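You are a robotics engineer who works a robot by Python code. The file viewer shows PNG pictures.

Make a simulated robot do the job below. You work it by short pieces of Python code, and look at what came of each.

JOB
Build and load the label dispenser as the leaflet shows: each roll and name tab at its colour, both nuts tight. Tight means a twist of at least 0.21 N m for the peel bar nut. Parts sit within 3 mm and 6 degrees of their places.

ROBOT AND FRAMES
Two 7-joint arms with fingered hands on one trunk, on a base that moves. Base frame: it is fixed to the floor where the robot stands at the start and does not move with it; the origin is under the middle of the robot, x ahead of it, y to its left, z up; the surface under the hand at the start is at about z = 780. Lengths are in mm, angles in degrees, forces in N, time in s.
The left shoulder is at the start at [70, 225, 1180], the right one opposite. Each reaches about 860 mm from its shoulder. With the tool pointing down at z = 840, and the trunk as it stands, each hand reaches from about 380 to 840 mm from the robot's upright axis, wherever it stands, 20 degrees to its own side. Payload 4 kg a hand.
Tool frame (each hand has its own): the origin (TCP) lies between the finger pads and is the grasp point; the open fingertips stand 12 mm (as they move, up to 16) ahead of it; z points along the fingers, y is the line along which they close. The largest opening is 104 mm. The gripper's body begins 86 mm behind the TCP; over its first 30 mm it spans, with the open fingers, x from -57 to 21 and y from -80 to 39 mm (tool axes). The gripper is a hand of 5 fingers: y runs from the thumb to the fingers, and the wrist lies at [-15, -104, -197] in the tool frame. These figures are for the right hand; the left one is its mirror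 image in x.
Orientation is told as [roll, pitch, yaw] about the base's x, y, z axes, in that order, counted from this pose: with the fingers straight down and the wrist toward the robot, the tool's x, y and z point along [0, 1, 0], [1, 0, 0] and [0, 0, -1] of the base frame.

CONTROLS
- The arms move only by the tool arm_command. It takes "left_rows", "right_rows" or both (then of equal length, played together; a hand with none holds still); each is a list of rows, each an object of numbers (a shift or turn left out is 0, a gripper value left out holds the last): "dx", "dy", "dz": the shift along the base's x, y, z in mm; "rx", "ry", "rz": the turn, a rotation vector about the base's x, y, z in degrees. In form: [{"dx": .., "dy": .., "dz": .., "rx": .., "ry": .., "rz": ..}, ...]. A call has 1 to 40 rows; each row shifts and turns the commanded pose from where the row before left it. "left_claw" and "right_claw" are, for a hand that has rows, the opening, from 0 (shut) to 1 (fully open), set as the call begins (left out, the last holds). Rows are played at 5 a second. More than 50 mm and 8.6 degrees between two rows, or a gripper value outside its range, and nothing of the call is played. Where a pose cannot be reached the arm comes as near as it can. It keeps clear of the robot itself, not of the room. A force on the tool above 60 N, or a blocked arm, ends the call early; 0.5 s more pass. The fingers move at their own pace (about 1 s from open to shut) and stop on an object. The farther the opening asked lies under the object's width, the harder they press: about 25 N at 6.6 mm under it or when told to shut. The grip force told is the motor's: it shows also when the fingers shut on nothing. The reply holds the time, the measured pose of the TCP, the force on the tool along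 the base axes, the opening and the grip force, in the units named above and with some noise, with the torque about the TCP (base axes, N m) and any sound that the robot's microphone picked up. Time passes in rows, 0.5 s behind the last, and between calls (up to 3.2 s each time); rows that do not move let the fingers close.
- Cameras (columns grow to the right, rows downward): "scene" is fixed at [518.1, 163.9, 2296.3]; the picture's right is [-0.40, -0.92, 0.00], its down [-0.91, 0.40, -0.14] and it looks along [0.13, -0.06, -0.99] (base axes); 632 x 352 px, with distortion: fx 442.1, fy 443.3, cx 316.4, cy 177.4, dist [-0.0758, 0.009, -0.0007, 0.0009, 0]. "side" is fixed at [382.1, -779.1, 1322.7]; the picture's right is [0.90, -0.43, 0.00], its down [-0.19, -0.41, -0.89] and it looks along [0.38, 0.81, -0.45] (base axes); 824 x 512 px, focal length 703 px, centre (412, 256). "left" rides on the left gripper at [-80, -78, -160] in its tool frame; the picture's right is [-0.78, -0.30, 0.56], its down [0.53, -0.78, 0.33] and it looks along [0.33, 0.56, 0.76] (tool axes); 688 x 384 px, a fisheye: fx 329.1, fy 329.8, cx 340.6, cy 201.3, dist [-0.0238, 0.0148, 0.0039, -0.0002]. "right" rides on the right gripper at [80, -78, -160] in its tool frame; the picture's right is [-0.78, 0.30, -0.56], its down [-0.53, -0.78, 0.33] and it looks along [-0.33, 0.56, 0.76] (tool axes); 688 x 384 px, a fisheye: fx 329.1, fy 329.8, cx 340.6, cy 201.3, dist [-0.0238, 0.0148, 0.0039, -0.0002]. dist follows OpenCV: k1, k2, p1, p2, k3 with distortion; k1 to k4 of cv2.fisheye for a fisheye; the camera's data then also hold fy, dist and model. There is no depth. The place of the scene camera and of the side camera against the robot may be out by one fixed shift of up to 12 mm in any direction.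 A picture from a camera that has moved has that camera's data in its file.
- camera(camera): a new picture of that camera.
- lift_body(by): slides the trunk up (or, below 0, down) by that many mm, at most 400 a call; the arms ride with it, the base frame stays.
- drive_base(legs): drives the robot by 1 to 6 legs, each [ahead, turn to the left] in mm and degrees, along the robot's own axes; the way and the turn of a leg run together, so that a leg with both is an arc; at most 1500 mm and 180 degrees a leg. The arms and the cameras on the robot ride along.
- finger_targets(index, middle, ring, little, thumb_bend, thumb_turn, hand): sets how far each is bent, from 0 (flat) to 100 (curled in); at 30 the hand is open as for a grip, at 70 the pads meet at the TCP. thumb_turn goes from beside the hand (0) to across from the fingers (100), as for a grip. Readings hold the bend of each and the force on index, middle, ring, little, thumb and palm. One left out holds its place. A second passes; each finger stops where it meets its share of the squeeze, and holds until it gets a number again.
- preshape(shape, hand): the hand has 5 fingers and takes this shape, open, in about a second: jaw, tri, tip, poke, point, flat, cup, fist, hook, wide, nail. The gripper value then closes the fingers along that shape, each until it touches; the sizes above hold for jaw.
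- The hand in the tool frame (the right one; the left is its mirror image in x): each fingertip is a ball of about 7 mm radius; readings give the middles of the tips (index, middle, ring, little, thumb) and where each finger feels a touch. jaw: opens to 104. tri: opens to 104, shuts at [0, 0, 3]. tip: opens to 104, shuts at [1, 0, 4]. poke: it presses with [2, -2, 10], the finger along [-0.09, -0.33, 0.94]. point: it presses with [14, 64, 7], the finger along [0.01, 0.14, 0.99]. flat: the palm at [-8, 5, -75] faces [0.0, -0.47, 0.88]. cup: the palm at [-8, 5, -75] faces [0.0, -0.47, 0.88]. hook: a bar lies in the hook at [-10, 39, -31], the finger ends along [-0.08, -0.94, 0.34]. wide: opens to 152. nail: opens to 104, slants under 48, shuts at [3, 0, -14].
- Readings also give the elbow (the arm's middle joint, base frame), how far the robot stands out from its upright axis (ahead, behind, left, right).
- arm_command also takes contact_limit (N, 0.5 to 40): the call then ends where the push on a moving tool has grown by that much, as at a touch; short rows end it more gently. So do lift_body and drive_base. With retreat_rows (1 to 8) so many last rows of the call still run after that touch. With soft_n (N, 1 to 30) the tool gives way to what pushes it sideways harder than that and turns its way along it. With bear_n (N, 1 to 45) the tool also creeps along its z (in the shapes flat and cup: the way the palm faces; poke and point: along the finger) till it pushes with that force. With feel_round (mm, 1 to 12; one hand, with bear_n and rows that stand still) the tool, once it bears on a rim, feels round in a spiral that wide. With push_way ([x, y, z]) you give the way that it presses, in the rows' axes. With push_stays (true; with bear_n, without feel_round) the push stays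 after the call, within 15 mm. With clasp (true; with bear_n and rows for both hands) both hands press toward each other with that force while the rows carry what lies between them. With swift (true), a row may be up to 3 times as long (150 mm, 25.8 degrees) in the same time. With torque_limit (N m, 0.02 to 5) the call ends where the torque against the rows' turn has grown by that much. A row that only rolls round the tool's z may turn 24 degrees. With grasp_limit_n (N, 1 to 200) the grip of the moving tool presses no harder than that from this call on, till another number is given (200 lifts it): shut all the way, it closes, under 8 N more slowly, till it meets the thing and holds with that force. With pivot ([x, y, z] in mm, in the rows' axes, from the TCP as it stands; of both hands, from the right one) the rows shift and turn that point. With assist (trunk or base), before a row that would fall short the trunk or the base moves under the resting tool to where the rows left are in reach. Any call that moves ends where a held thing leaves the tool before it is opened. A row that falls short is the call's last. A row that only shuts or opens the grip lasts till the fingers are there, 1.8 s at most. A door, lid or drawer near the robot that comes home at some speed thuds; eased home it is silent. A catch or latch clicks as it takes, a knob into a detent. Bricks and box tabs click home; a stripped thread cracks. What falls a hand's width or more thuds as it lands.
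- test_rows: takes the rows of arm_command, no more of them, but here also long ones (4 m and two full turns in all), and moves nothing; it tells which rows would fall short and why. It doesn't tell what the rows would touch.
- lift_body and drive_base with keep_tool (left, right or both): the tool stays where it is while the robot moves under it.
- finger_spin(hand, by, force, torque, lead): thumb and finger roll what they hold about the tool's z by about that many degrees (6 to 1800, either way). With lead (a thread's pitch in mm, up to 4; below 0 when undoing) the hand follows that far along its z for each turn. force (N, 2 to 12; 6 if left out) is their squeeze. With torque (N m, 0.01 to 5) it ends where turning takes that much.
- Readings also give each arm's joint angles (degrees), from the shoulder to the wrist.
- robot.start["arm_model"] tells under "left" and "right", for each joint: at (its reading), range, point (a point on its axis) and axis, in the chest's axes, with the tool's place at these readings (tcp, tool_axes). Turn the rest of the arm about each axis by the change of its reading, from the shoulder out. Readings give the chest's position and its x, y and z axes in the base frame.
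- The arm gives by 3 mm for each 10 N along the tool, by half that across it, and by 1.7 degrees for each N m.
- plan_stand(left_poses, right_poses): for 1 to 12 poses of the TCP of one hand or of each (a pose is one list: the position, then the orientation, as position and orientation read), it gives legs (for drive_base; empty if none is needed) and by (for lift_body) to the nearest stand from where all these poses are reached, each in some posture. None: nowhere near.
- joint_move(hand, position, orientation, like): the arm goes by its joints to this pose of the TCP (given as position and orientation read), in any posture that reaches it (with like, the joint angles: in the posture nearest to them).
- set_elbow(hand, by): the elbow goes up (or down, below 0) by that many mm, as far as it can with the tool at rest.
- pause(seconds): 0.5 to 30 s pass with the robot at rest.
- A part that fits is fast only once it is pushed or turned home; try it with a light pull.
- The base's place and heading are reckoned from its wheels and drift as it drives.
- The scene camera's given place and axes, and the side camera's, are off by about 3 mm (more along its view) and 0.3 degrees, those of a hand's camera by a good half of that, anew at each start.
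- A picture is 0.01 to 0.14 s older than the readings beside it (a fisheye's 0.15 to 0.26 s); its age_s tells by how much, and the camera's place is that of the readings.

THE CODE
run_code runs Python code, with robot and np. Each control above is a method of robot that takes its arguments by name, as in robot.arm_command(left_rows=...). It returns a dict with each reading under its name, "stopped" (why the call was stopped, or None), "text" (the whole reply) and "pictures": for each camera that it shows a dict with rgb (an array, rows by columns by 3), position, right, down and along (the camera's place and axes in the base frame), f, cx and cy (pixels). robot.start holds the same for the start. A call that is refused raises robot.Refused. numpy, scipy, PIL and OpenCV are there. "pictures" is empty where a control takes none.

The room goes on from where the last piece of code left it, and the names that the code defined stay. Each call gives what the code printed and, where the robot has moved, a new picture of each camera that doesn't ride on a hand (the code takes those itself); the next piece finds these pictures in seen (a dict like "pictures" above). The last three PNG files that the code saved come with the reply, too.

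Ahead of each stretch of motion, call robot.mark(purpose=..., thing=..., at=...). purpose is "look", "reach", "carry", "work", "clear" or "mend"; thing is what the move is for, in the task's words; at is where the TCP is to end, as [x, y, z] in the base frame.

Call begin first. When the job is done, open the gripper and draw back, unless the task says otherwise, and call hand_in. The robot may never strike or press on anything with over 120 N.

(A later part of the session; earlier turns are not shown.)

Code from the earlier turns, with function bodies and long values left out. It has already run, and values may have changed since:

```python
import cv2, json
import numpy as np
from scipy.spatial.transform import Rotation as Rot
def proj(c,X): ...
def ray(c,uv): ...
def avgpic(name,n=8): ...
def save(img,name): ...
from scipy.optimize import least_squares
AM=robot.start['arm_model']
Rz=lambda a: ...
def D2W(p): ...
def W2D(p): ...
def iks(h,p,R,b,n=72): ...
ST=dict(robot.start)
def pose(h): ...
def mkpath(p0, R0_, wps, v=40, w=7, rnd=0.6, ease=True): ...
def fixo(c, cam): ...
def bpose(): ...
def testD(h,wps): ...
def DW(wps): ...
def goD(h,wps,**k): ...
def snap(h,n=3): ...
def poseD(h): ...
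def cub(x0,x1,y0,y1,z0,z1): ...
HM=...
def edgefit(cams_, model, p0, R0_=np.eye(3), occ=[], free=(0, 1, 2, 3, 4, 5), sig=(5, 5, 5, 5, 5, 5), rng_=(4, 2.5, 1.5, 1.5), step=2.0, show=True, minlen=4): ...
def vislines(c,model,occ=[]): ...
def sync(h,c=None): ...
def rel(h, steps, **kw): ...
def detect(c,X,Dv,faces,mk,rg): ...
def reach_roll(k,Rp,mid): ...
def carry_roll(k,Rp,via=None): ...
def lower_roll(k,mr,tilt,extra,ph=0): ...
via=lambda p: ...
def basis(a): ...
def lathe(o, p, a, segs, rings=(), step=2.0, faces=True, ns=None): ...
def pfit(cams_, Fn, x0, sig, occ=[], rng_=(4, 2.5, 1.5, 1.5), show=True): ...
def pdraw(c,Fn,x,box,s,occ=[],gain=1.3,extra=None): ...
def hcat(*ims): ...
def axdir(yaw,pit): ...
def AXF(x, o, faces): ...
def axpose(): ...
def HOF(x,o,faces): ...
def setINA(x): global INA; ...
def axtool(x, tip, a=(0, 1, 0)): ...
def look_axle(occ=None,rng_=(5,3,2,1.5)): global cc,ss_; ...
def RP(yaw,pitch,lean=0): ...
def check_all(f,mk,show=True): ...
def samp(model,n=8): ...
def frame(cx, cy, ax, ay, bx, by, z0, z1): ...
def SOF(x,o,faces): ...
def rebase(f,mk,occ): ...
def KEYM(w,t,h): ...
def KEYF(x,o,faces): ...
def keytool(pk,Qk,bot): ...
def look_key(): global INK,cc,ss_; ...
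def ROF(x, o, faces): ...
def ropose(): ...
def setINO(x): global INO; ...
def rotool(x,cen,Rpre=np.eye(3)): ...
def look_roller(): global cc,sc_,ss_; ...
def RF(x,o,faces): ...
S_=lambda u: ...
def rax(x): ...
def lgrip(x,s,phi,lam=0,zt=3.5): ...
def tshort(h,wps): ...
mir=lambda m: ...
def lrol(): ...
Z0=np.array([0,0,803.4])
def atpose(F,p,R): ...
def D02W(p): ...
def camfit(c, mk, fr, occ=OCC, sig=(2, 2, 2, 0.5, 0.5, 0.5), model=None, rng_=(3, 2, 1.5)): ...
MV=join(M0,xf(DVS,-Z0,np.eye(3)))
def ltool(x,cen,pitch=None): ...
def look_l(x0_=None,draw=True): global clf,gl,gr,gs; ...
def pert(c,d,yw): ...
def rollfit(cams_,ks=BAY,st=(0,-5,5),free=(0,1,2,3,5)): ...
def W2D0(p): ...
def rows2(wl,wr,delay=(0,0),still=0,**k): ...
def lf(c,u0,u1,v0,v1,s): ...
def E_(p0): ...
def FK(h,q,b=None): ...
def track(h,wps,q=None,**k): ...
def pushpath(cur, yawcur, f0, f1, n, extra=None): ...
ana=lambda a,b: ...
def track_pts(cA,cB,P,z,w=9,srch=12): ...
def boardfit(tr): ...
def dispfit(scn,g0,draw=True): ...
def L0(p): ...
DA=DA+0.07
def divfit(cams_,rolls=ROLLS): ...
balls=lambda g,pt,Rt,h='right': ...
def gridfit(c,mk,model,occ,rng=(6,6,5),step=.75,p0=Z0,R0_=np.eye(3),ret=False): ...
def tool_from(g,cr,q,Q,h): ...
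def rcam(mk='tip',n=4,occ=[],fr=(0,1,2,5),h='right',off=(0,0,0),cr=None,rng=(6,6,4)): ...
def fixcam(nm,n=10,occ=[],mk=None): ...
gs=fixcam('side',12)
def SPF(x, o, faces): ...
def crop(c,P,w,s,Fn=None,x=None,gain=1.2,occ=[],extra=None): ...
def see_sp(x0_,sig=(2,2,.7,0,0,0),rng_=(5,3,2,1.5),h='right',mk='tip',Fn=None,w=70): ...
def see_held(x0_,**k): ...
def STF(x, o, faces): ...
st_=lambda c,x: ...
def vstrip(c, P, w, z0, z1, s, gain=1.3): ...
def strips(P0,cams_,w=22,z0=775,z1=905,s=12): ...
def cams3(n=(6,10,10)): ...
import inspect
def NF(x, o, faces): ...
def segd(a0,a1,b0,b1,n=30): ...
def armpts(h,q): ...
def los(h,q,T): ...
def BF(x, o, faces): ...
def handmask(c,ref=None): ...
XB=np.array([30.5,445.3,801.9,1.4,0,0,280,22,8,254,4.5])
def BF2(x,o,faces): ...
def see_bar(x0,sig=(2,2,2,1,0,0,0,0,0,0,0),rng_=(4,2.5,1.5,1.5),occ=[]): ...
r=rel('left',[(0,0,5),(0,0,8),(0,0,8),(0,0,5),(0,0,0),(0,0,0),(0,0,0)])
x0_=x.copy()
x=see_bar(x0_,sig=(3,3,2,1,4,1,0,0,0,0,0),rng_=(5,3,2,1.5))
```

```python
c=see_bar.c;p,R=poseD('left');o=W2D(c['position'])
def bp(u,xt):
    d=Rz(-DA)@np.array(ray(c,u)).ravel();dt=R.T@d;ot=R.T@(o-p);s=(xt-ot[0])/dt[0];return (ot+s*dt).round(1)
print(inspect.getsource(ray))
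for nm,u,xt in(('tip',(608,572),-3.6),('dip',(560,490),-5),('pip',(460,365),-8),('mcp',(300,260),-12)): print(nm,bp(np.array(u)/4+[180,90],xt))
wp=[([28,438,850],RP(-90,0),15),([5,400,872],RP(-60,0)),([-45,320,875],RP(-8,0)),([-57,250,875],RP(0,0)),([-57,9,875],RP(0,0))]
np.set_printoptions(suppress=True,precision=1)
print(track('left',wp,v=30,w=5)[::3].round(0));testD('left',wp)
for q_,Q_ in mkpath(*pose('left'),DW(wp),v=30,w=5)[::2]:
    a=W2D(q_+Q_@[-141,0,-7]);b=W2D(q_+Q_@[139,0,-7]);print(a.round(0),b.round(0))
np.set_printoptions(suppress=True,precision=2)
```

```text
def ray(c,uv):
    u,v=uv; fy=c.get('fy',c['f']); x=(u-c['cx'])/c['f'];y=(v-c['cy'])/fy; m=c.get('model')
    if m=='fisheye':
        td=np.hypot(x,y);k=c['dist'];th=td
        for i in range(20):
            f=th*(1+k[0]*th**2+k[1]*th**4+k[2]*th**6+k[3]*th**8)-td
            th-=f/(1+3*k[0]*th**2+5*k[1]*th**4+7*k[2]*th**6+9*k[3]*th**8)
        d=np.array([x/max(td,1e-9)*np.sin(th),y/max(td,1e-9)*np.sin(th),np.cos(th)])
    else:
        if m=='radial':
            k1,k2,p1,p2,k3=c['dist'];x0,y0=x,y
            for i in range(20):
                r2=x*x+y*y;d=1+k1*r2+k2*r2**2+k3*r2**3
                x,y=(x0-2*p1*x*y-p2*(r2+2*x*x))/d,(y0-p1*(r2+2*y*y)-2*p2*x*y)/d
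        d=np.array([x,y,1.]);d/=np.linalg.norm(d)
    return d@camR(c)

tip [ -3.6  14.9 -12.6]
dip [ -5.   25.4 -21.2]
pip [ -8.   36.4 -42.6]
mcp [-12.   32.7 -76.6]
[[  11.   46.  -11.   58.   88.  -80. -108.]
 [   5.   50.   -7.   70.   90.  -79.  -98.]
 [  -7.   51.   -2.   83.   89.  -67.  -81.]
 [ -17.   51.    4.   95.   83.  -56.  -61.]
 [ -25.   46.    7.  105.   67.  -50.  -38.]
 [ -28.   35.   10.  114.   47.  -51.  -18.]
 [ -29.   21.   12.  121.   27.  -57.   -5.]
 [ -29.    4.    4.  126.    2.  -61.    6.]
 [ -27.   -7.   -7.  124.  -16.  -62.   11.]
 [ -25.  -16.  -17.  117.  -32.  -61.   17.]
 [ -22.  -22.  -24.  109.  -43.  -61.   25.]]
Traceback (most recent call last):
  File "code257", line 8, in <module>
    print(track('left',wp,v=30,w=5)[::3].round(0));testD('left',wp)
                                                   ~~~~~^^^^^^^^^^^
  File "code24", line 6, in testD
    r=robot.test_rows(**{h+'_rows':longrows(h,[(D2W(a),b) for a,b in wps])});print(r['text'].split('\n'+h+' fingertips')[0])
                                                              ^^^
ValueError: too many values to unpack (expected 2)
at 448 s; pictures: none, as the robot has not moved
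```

```python
np.set_printoptions(suppress=True,precision=1)
testD('left',[w_[:2] for w_ in wp]+[([-56,9,845],RP(0,0))])
for q_,Q_ in mkpath(*pose('left'),DW(wp),v=30,w=5)[::2]:
    a=W2D(q_+Q_@[-141,0,-7]);b=W2D(q_+Q_@[139,0,-7]);print(a.round(0),b.round(0))
Q,d,El=iks('left',D2W([-56,9,846]),RP(0,0),bpose(),n=48);Q=(Q+180)%360-180;rg=np.array(AM['left']['range']);mg=np.minimum(Q-rg[:,0],rg[:,1]-Q).min(1)
for q_,m_ in zip(Q,mg):
    if m_>0: print(q_.round(0),round(m_),armpts('left',q_)[0][3].round(0))
np.set_printoptions(suppress=True,precision=2)
```

```text
every row is in reach
[-111.  441.  823.] [169. 441. 823.]
[-113.  438.  851.] [167. 439. 851.]
[-118.  407.  863.] [159. 447. 863.]
[-120.  371.  870.] [146. 458. 870.]
[-118.  336.  877.] [129. 468. 877.]
[-114.  301.  879.] [107. 473. 879.]
[-107.  268.  880.] [ 81. 476. 880.]
[-97. 238. 881.] [ 53. 475. 881.]
[-85. 212. 881.] [ 22. 471. 881.]
[-71. 189. 882.] [-11. 463. 882.]
[-61. 147. 882.] [-40. 426. 882.]
[-57.  88. 882.] [-57. 368. 882.]
[-57.  28. 882.] [-57. 308. 882.]
[-57. -31. 882.] [-57. 249. 882.]
[-57. -91. 882.] [-57. 189. 882.]
[ -57. -132.  882.] [-57. 148. 882.]
[-19. -16. -27. 104. -41. -61.  33.] 7 [-431.  177. 1046.]
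[-16. -11. -31. 104. -39. -65.  38.] 12 [-415.  202. 1035.]
[-13.  -6. -35. 104. -37. -68.  43.] 17 [-396.  226. 1027.]
[-10.  -2. -40. 104. -34. -72.  48.] 21 [-374.  248. 1021.]
[ -6.   3. -45. 104. -31. -75.  54.] 26 [-351.  268. 1019.]
[ -1.   7. -50. 104. -28. -78.  59.] 30 [-325.  286. 1019.]
[  3.  10. -55. 104. -25. -81.  65.] 33 [-298.  302. 1022.]
[  8.  13. -61. 104. -21. -83.  70.] 32 [-270.  314. 1028.]
[ 13.  16. -67. 104. -17. -85.  76.] 30 [-241.  324. 1037.]
[ 19.  18. -74. 104. -13. -87.  82.] 28 [-213.  330. 1048.]
[ 25.  19. -80. 104.  -9. -88.  88.] 27 [-184.  333. 1062.]
[ 31.  19. -87. 104.  -5. -89.  94.] 26 [-157.  333. 1077.]
[ 37.  19. -94. 104.  -1. -89. 100.] 26 [-131.  329. 1095.]
[  43.   19. -101.  104.    4.  -89.  106.] 26 [-108.  322. 1114.]
[  49.   17. -108.  104.    8.  -89.  112.] 26 [ -86.  312. 1134.]
[  55.   15. -114.  104.   12.  -87.  118.] 28 [ -67.  298. 1155.]
[  60.   13. -120.  104.   16.  -86.  124.] 27 [ -51.  282. 1177.]
[  65.    9. -126.  104.   20.  -84.  130.] 21 [ -38.  264. 1198.]
[  69.    6. -131.  104.   24.  -82.  136.] 16 [ -29.  243. 1220.]
[  73.    2. -136.  104.   27.  -79.  141.] 11 [ -23.  220. 1241.]
[  77.   -2. -141.  104.   30.  -76.  147.] 6 [ -21.  196. 1261.]
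[  81.   -7. -146.  104.   33.  -73.  152.] 1 [ -23.  171. 1280.]
[-22. -21. -23. 104. -43. -57.  27.] 2 [-443.  152. 1059.]
[ -19.  -16.  -27.  104.  139.   61. -147.] 7 [-431.  177. 1046.]
[ -16.  -11.  -31.  104.  141.   65. -142.] 12 [-415.  202. 1035.]
[ -13.   -6.  -35.  104.  143.   68. -137.] 17 [-396.  226. 1027.]
[ -10.   -2.  -40.  104.  146.   72. -132.] 18 [-374.  248. 1021.]
[  -6.    3.  -45.  104.  149.   75. -126.] 15 [-351.  268. 1019.]
[  -1.    7.  -50.  104.  152.   78. -121.] 12 [-325.  286. 1019.]
[   3.   10.  -55.  104.  155.   81. -115.] 9 [-298.  302. 1022.]
[   8.   13.  -61.  104.  159.   83. -110.] 5 [-270.  314. 1028.]
[  13.   16.  -67.  104.  163.   85. -104.] 1 [-241.  324. 1037.]
[  60.   13. -120.  104. -164.   86.  -56.] 0 [ -51.  282. 1177.]
[  65.    9. -126.  104. -160.   84.  -50.] 4 [ -38.  264. 1198.]
[  69.    6. -131.  104. -156.   82.  -44.] 8 [ -29.  243. 1220.]
[  73.    2. -136.  104. -153.   79.  -39.] 11 [ -23.  220. 1241.]
[  77.   -2. -141.  104. -150.   76.  -33.] 6 [ -21.  196. 1261.]
[  81.   -7. -146.  104. -147.   73.  -28.] 1 [ -23.  171. 1280.]
[ -22.  -21.  -23.  104.  137.   57. -153.] 2 [-443.  152. 1059.]
at 448 s; pictures: scene, side
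```

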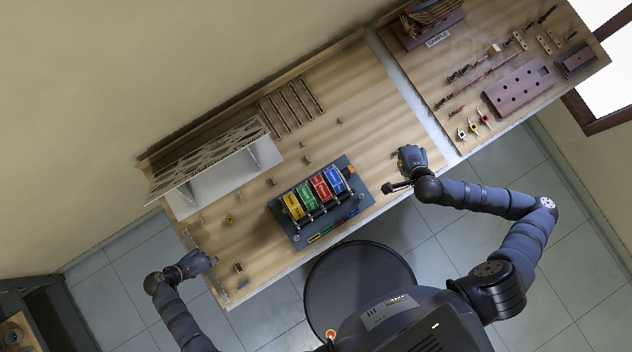

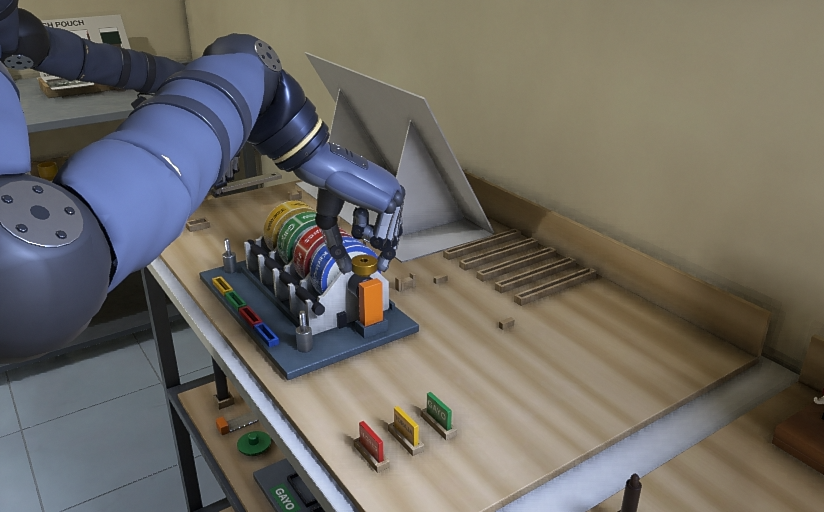

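```python
wp=[([28,438,850],RP(-90,0),15),([5,405,872],RP(-60,0)),([-45,345,877],RP(-12,0)),([-58,310,877],RP(0,0))]
r=goD('left',wp,v=30,w=5,still=2)
print(r.get('left_touch'),ST['left_fingertips'],r.get('left_mean force'))
def barguess(bt,yaw=None,x=None):
    p,R=poseD('left');y=XB.copy();y[:3]=p+R@np.array(bt);y[3]=np.degrees(np.arctan2(R[1,0],R[0,0]))
    if x is not None: y[4:6]=x[4:6]
    return y
x=see_bar(barguess([-1.6,-.2,-14.6],x=x),sig=(3,3,2,1,4,1,0,0,0,0,0),rng_=(5,3,2,1.5))
```

```text
t 452.8 left D [-59.89 308.71 876.8 ] ori [-0.1   0.3  -0.12] F [-0.19 -0.58 -1.6 ] M [ 0.01 -0.   -0.01] w 16.3 gf 9.0 ff [8.2, 0.0, 0.0, 0.0, 8.1, 0.1] 
   q [-31.2, 11.8, 10.1, 125.9, 11.1, -59.4, 7.3] elb [91.2, 372.0, 1063.6] stopped None
[[-1.6, 10.5, -10.9], None, None, None, [-1.2, -12.3, -11.8]] [[-3.6, 15.0, -13.0], [9.2, -2.5, -59.0], [25.2, -5.2, -65.2], [36.7, -6.5, -71.4], [-2.0, -16.1, -15.4]] [-0.11, -0.06, -1.54]
pfit [-59.71 307.02 892.26  90.29   1.    -0.99 280.    22.     8.   254.     4.5 ] n [100] mad 0.14
bar in tool [ -1.8  -1.  -14.3] axis [126.97  -1.03  -2.5 ] normal [-0.02  0.01 -1.  ]
at 453 s; pictures: scene, side, a.png
```

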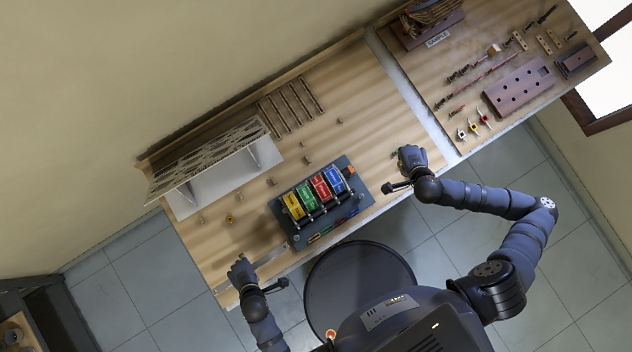

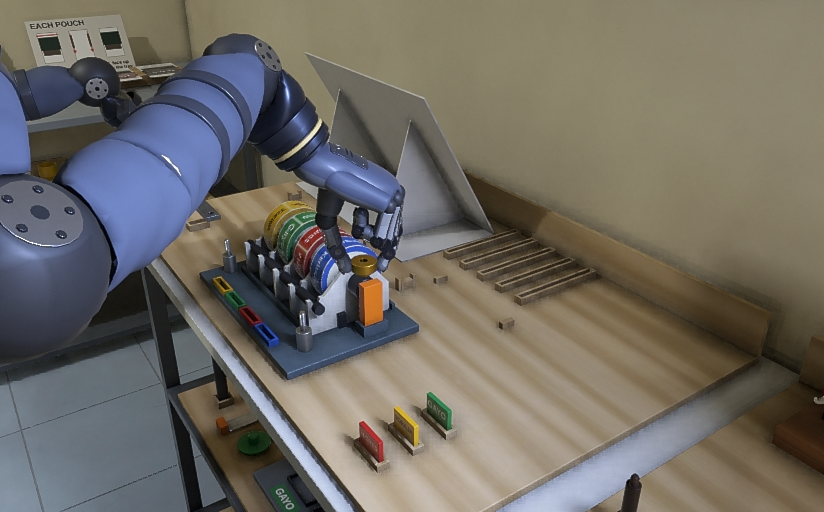

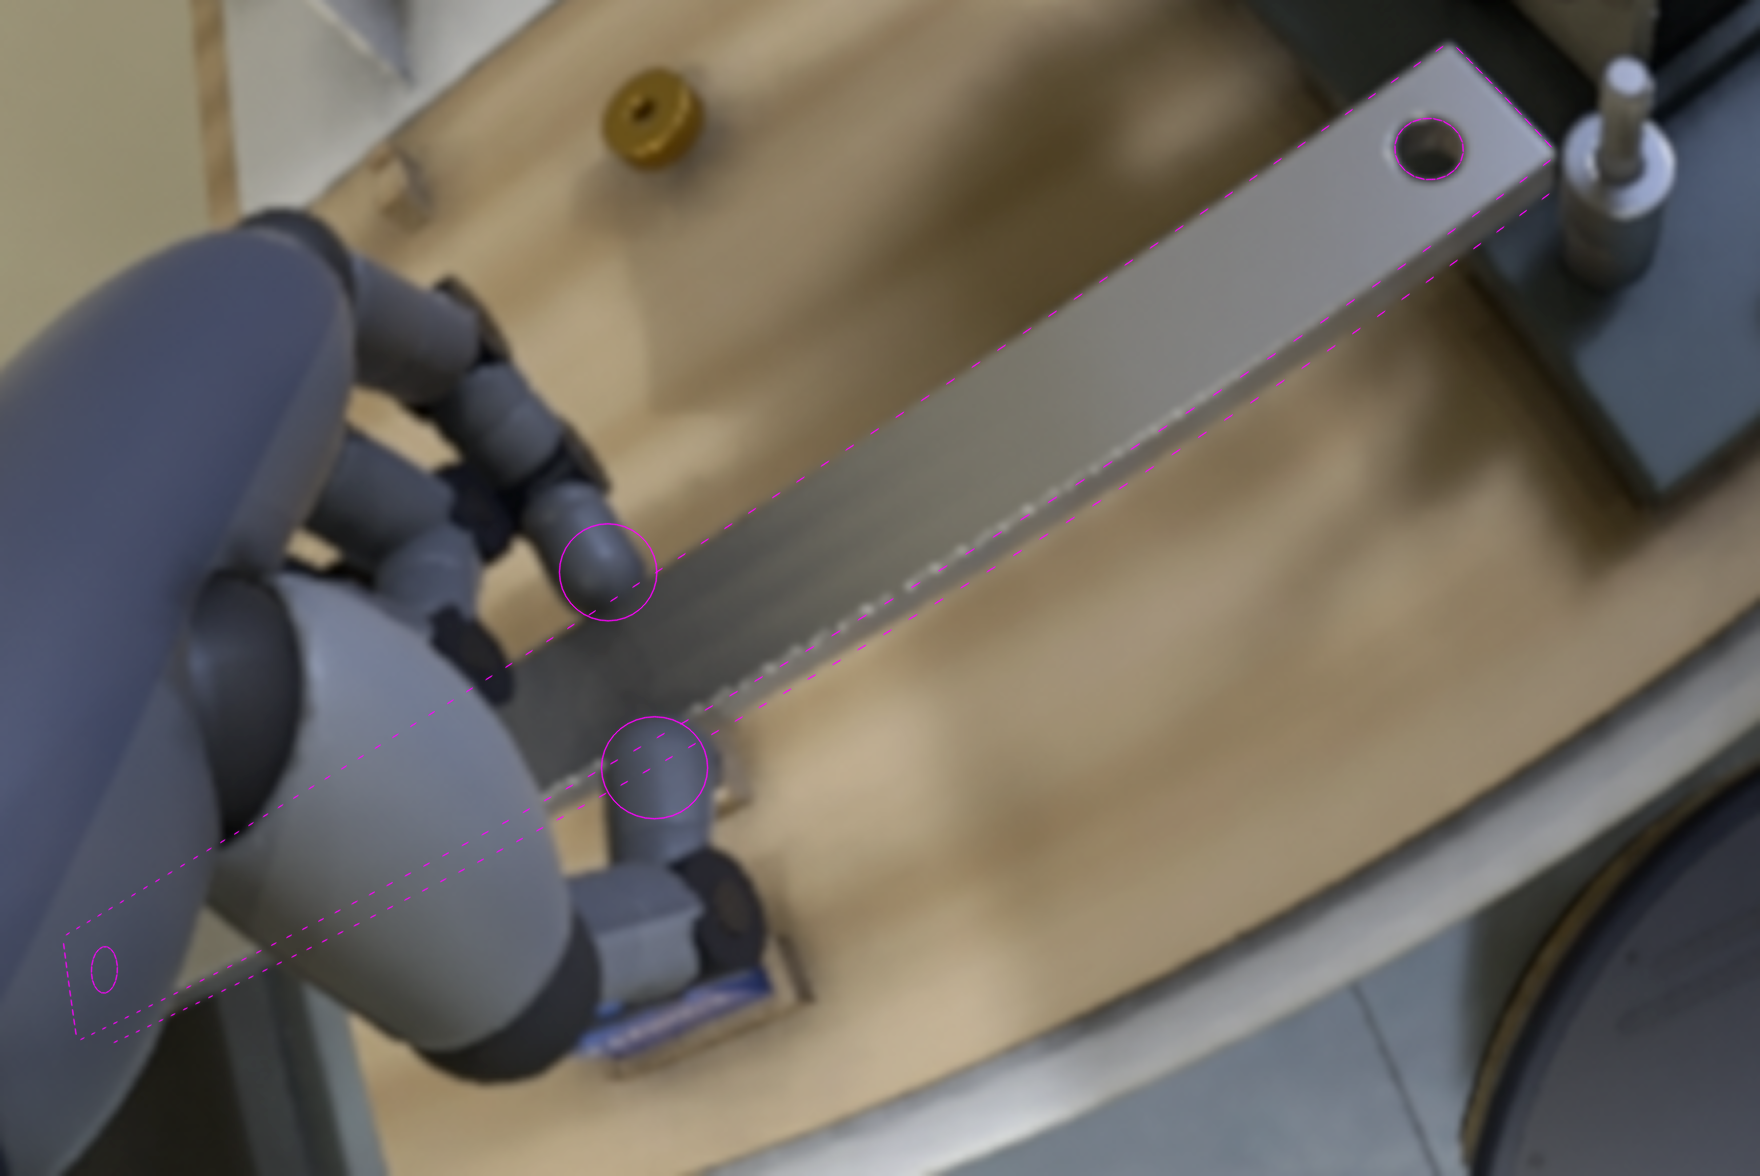

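```python
CLB2=see_bar.c
wp=[([-58,60,876],RP(0,0)),([-57.5,10,866],RP(0,0),20)]
r=goD('left',wp,v=30,w=5,still=2)
print(r.get('left_touch'),ST['left_fingertips'],r.get('left_mean force'))
x=see_bar(barguess([-1.8,-.6,-14.4],x=x),sig=(3,3,2,1,4,1,0,0,0,0,0),rng_=(3,2,1.5))
cr=fixo(sync('right',snap('right',8)),'right');sd=dict(gs);sd['rgb']=avgpic('side',10)['rgb']
save(hcat(crop(cr,[-56,-118,860],45,10),crop(sd,[-56,8,850],80,6)),'b.png')
```

```text
t 456.1 left D [-58.51  10.77 864.8 ] ori [ 0.    0.   -0.02] F [ 0.56 -0.28 -1.3 ] M [-0.01  0.03 -0.02] w 16.7 gf 9.3 ff [9.3, 0.1, 0.0, 0.0, 9.1, 0.0] 
   q [-1.1, 7.0, -50.2, 107.9, -27.6, -81.9, 57.8] elb [249.6, 324.1, 1018.5] stopped None
[[0.4, 10.1, -9.6], None, None, None, [-1.1, -12.5, -12.4]] [[-3.6, 15.0, -13.0], [9.2, -2.5, -59.0], [25.4, -4.4, -64.8], [36.7, -6.5, -71.4], [-2.4, -16.7, -14.2]] [-0.22, -0.07, -1.25]
pfit [-59.88   7.57 885.58  90.02   1.96  -4.73 280.    22.     8.   254.     4.5 ] n [81] mad 0.24
bar in tool [ -2.8  -3.9 -20.1] axis [126.58   0.34 -10.31] normal [-0.08  0.03 -1.  ]
at 456 s; pictures: scene, side, a.png, b.png
```

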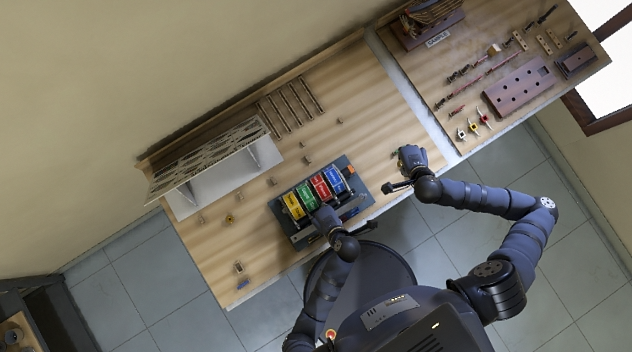

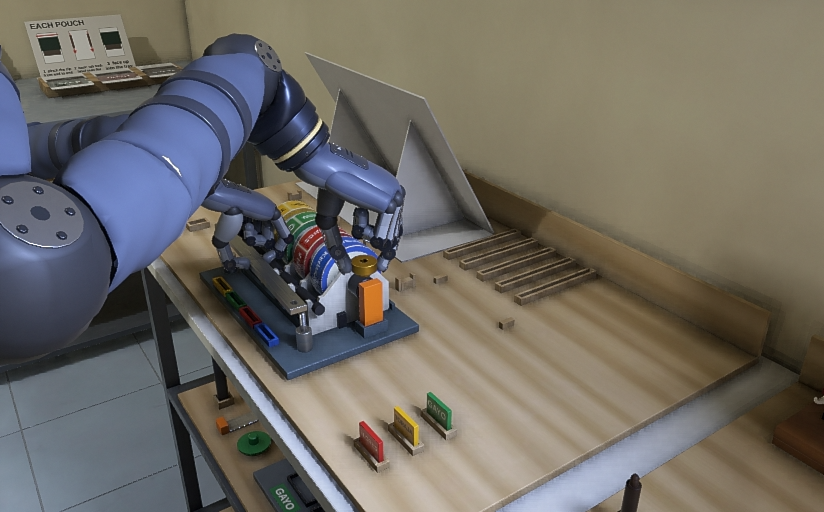

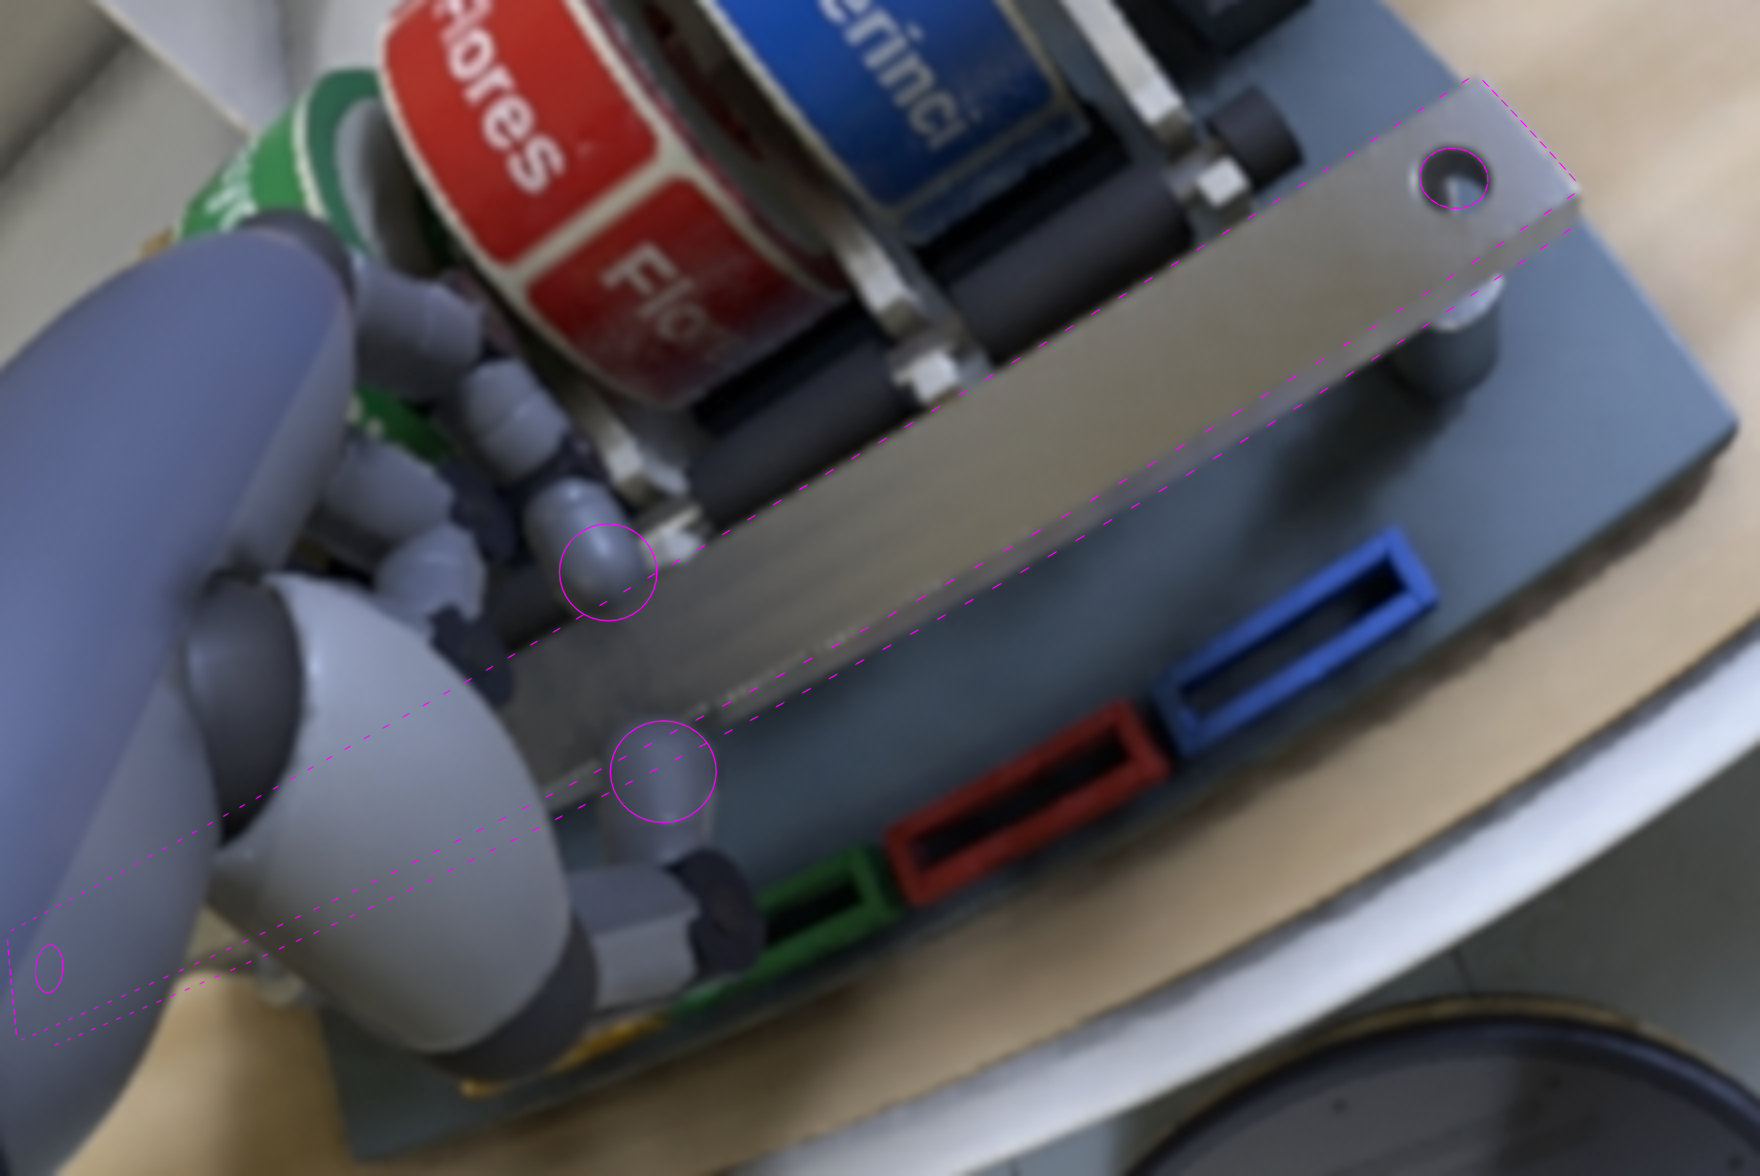

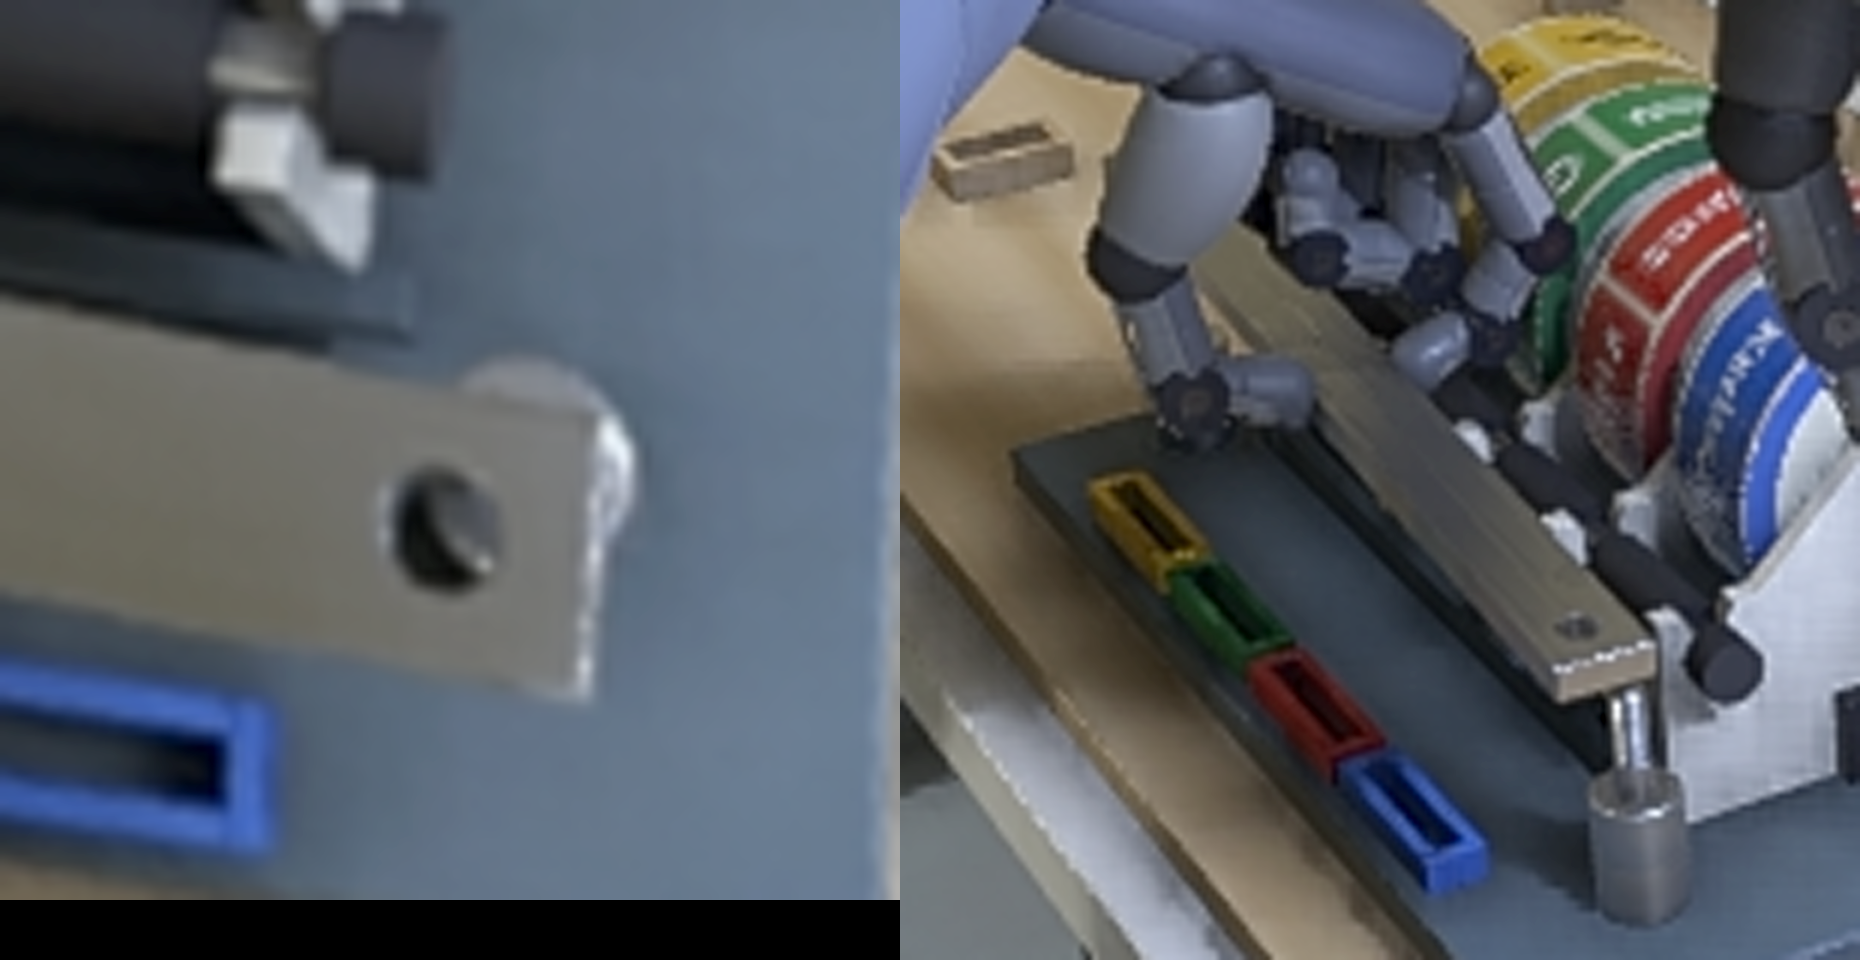

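```python
CL3,CR3,SD3=see_bar.c,cr,sd
xb=x.copy()
def barocc(xb): return BF(xb,np.zeros(3),True)[2]
HM['lnail']=HM['lbar']
gl_,ptl,Rtl=rcam('lnail',h='left',cr=CL3,occ=barocc(xb),rng=(4,4,4))
gr_,ptr,Rtr=rcam('tip',h='right',cr=CR3,occ=barocc(xb),rng=(4,4,4))
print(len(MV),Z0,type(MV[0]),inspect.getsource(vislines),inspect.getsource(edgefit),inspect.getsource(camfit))
save(cv2.resize(CR3['rgb'],None,fx=2.5,fy=2.5,interpolation=cv2.INTER_CUBIC),'a.png')
```

```text
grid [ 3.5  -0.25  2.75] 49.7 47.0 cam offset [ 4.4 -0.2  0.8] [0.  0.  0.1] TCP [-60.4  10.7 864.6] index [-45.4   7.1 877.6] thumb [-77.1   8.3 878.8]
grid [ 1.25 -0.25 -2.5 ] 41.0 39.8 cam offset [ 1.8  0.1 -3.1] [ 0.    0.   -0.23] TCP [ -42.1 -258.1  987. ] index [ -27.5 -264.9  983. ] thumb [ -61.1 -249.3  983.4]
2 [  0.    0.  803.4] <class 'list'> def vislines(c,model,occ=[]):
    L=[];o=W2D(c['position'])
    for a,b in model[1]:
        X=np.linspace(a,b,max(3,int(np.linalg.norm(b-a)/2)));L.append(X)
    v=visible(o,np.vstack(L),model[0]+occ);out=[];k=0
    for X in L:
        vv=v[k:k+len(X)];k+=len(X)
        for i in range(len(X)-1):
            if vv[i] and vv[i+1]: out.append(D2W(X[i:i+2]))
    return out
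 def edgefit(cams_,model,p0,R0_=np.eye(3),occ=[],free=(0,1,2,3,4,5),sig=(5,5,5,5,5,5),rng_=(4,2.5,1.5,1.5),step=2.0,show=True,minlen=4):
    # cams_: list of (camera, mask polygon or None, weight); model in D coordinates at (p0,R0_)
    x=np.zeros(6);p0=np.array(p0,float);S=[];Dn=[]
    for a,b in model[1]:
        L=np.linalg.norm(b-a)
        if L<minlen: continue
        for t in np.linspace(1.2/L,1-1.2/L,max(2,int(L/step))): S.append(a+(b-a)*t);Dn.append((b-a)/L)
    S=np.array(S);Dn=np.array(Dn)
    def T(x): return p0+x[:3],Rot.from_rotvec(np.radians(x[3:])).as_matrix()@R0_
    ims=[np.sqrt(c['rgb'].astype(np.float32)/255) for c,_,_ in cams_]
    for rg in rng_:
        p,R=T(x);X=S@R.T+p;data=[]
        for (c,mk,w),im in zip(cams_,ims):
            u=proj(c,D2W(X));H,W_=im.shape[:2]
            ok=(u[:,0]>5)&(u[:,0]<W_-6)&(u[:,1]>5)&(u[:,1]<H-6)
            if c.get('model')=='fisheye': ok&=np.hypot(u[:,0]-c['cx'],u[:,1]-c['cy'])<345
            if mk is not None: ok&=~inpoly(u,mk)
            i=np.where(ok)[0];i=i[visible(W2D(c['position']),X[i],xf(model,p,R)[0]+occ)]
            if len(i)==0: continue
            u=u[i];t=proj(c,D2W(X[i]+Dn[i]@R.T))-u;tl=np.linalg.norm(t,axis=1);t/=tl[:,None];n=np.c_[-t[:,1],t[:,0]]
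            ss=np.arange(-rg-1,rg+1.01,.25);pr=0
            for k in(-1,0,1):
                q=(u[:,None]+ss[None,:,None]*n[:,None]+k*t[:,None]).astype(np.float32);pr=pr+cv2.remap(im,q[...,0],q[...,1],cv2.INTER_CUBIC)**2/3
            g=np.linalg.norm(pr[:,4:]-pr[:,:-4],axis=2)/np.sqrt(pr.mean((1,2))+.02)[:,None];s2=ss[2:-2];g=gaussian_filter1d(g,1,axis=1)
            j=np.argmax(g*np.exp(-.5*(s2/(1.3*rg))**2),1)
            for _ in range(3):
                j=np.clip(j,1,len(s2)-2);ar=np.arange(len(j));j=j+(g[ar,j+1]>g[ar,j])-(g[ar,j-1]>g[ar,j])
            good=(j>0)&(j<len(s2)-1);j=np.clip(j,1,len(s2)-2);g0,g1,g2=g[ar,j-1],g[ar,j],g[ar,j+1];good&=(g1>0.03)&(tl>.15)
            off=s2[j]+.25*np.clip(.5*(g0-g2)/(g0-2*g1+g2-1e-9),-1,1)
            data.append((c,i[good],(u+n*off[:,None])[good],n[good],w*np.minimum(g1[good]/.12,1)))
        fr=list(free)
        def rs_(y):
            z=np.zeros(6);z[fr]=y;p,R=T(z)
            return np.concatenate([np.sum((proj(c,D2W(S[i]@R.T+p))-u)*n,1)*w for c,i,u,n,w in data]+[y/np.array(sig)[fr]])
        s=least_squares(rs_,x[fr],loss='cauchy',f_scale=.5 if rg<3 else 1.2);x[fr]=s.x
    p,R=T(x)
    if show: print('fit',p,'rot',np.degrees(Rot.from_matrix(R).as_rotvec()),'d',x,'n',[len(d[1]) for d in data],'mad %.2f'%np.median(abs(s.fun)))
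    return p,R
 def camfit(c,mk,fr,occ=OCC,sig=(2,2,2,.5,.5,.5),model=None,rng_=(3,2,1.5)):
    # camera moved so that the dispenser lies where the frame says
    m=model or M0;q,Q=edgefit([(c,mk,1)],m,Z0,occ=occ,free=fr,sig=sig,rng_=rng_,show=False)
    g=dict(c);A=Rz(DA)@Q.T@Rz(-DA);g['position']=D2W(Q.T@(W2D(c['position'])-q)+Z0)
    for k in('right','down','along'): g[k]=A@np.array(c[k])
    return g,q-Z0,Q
at 456 s; pictures: a.png
```

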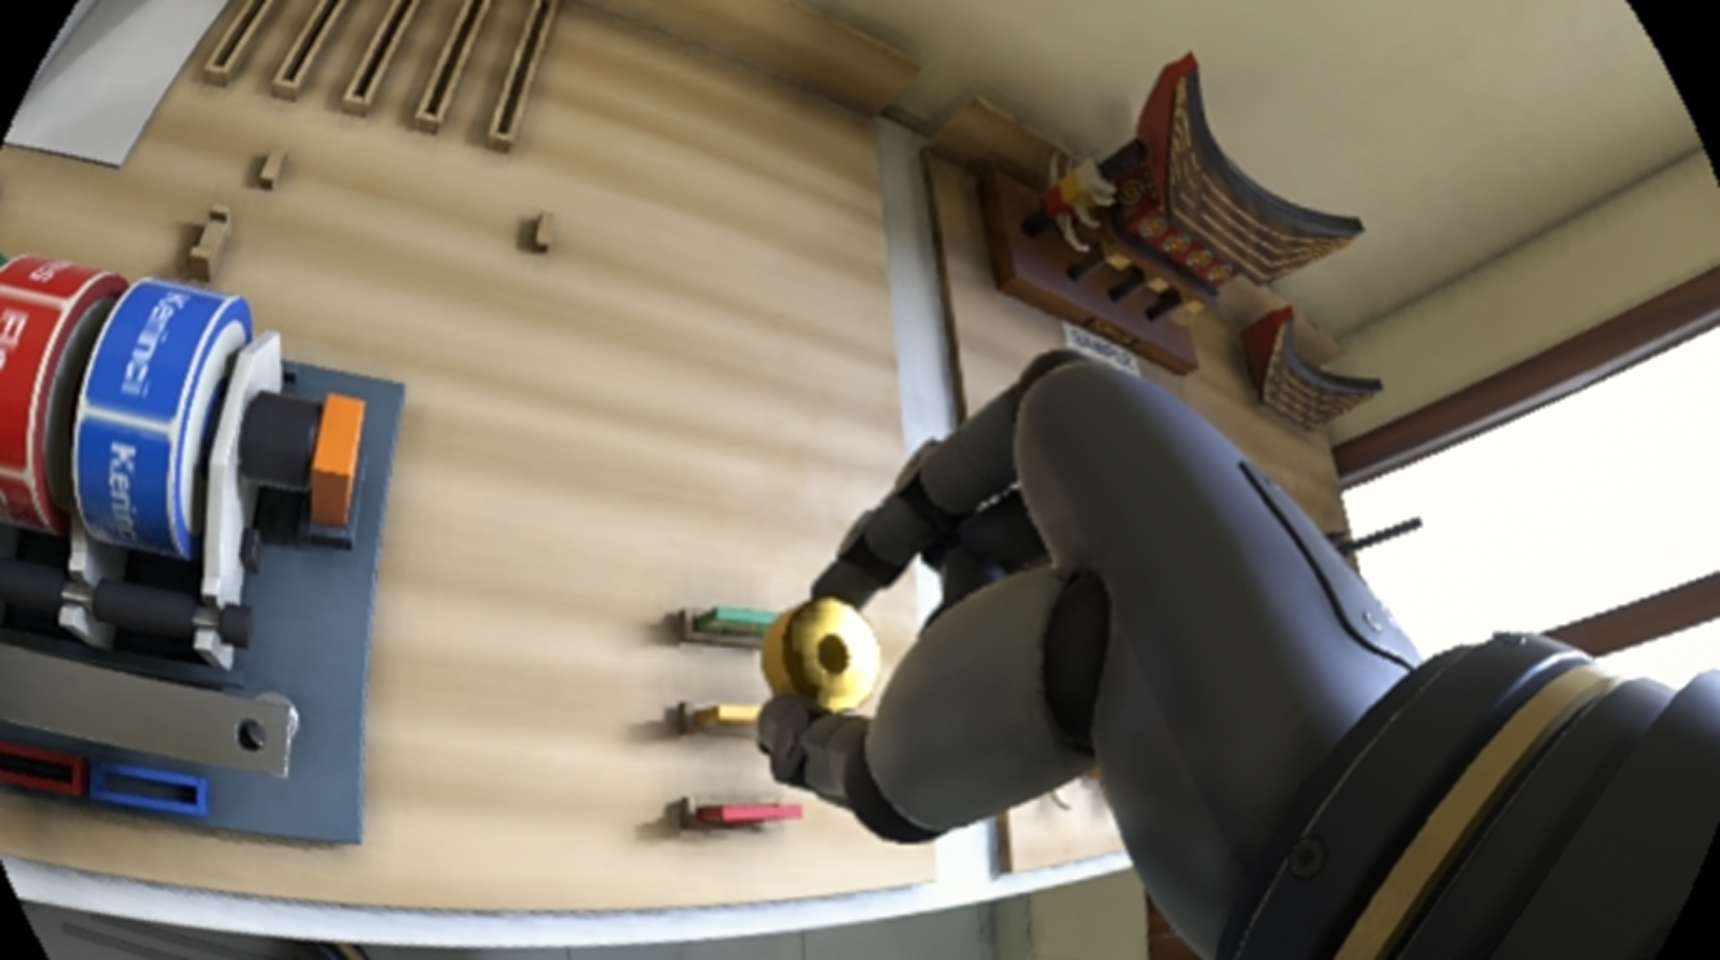

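```python
def camadj(c,d,piv=np.array([-56,0,830.])):
    # camera moved by d[:3] and turned by d[3:6] (deg) about piv, in D
    Q=Rot.from_rotvec(np.radians(d[3:6])).as_matrix();g=dict(c);A=Rz(DA)@Q@Rz(-DA);g['position']=D2W(Q@(W2D(c['position'])-piv)+piv+d[:3])
    for k in('right','down','along'): g[k]=A@np.array(c[k])
    return g
def seg(a,b,n):
    a=np.array(a,float);b=np.array(b,float);f=(np.arange(n)+.5)/n;return a+(b-a)*f[:,None],np.tile((b-a)/np.linalg.norm(b-a),(n,1))
def rect(x0,x1,y0,y1,z,nx,ny,m=0.8):
    S=[seg([x0+m,y0,z],[x1-m,y0,z],nx),seg([x0+m,y1,z],[x1-m,y1,z],nx),seg([x0,y0+m,z],[x0,y1-m,z],ny),seg([x1,y0+m,z],[x1,y1-m,z],ny)]
    return np.vstack([s[0] for s in S]),np.vstack([s[1] for s in S])
def bafit(cams_,Fn,x0,sig,csig,occ=[],rng_=(3,2,1.5,1.5),d0=None,show=True):
    x0=np.array(x0,float);sig=np.array(sig,float);fr=np.where(sig>0)[0];x=x0.copy();K=len(cams_);cs=np.array(csig,float).reshape(K,6);cf=np.where(cs.ravel()>0)[0]
    d=np.zeros(6*K) if d0 is None else np.array(d0,float).ravel().copy();dp=d.copy()
    for rg in rng_:
        data=[]
        for k,(c,mk,w) in enumerate(cams_):
            g=camadj(c,d[6*k:6*k+6]);o=W2D(g['position']);X,Dv,F=Fn(x,o,True)
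            try: i,u,n,gg=detect(g,X,Dv,F+occ,mk,rg);data.append((k,c,o,i,u,n,gg*w))
            except cv2.error: pass
        def rs_(y):
            z=x0.copy();z[fr]=y[:len(fr)];e=dp.copy();e[cf]=y[len(fr):]
            return np.concatenate([np.sum((proj(camadj(c,e[6*k:6*k+6]),D2W(Fn(z,o,False)[0][i]))-u)*n,1)*w for k,c,o,i,u,n,w in data if len(i)]+[.3*(y[:len(fr)]-x0[fr])/sig[fr],.3*(y[len(fr):]-dp[cf])/cs.ravel()[cf]])
        s=least_squares(rs_,np.r_[x[fr],d[cf]],loss='cauchy',f_scale=.4 if rg<3 else 1.0,max_nfev=25);x[fr]=s.x[:len(fr)];d[cf]=s.x[len(fr):]
    if show: print('ba',x.round(2),'n',[len(a[3]) for a in data],'mad %.2f'%np.median(abs(s.fun)),'\n cams',d.reshape(K,6).round(2).tolist())
    return x,[camadj(c,d[6*k:6*k+6]) for k,(c,_,_) in enumerate(cams_)],d.reshape(K,6)
# front of the dispenser: 0-1 left stud, 2-3 right stud, 4-5/6-7 spacer offsets, 8 spacer top, 9 stud top, 10 holder x, 11 holder y0, 12 pitch, 13 top, 14/15 outer, 16/17 inner, 18 plate front, 19 plate right, 20 plate left, 21 plate top
G0=np.array([-55.7,135.6,-55.9,-118.3,0,0,0,0,832.6,858.6,-87,8.5,52,813,14,49,6.5,42,-97.7,-157,157,803.4])
def FF(g,o,faces):
    P=[];F=[]
    for k in(0,1):
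        s=np.r_[g[2*k:2*k+2],0];t=s+np.r_[g[4+2*k:6+2*k],0]
        a=lathe(o,t,[0,0,1.],[(g[21],g[8],10,10,10)],[(g[8],10,32),(g[21],10,24)],faces=faces);P.append(a[:2]);F+=a[2]
        a=lathe(o,s,[0,0,1.],[(g[8],g[9]-1,4,4,10)],[(g[9],3.2,10)],faces=faces);P.append(a[:2]);F+=a[2]
    for k in(1.5,.5,-.5,-1.5):
        y=g[11]+k*g[12];P.append(rect(g[10]-g[14]/2,g[10]+g[14]/2,y-g[15]/2,y+g[15]/2,g[13],4,14));P.append(rect(g[10]-g[16]/2,g[10]+g[16]/2,y-g[17]/2,y+g[17]/2,g[13],2,12))
        if faces: F+=cub(g[10]-g[14]/2+.1,g[10]+g[14]/2-.1,y-g[15]/2+.1,y+g[15]/2-.1,g[21],g[13]-.1)[0]
    P+=[seg([g[18],g[19],g[21]],[g[18],g[20],g[21]],50),seg([g[18],g[19],g[21]],[20,g[19],g[21]],30),seg([g[18],g[20],g[21]],[20,g[20],g[21]],30)]
    return np.vstack([p[0] for p in P]),np.vstack([p[1] for p in P]),F
def FB(x,o,faces):
    a=FF(x[11:],o,faces);b=BF(x[:11],o,faces);return np.vstack([a[0],b[0]]),np.vstack([a[1],b[1]]),a[2]+b[2]
SM_now=np.array([(0,0),(260,20),(420,190),(400,270),(345,285),(315,225),(292,210),(296,250),(262,268),(250,285),(222,275),(205,235),(150,262),(0,370)])
xb0=xb.copy();xb0[:6]=[-61,8,879,90,1.5,-3]
cams_=[(gl_,HM['lnail'],1),(gr_,HM['tip'],1),(SD3,SM_now,1)]
sigb=[3,3,3,1,3,2,0,0,1,0,0];sigg=[0,0,0,0,.5,.5,.5,.5,1,0,2,2,1,2,2,2,2,2,0,0,0,0]
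xx,gg,dd=bafit(cams_,FB,np.r_[xb0,G0],sigb+sigg,[[1.5,1.5,1.5,.3,.3,.3],[1.5,1.5,1.5,.3,.3,.3],[1,0,1,0,0,0]],rng_=(4,3,2,1.5))
save(pdraw(gg[0],FB,xx,(180,90,620,384),4,gain=1.2),'a.png')
save(hcat(crop(gg[1],[-56,-100,840],60,8,FB,xx),crop(gg[2],[-56,-40,850],60,8,FB,xx)),'b.png')
```

```text
ba [ -60.22    8.88  877.75   88.24    0.56   -1.26  280.     22.      7.83  254.      4.5   -55.7   135.6   -55.9  -118.3     0.26   -0.43    0.48   -2.38
  832.98  858.6   -86.39    9.09   52.68  812.41   14.02   48.71    6.96   41.29  -97.7  -157.    157.    803.4 ] n [447, 270, 508] mad 0.24 
 cams [[0.73, -0.08, -1.19, -0.92, 0.3, -0.26], [1.02, -0.19, -1.67, -1.5, 0.28, -0.42], [-0.83, 0.0, 0.05, 0.0, 0.0, 0.0]]
at 456 s; pictures: a.png, b.png
```

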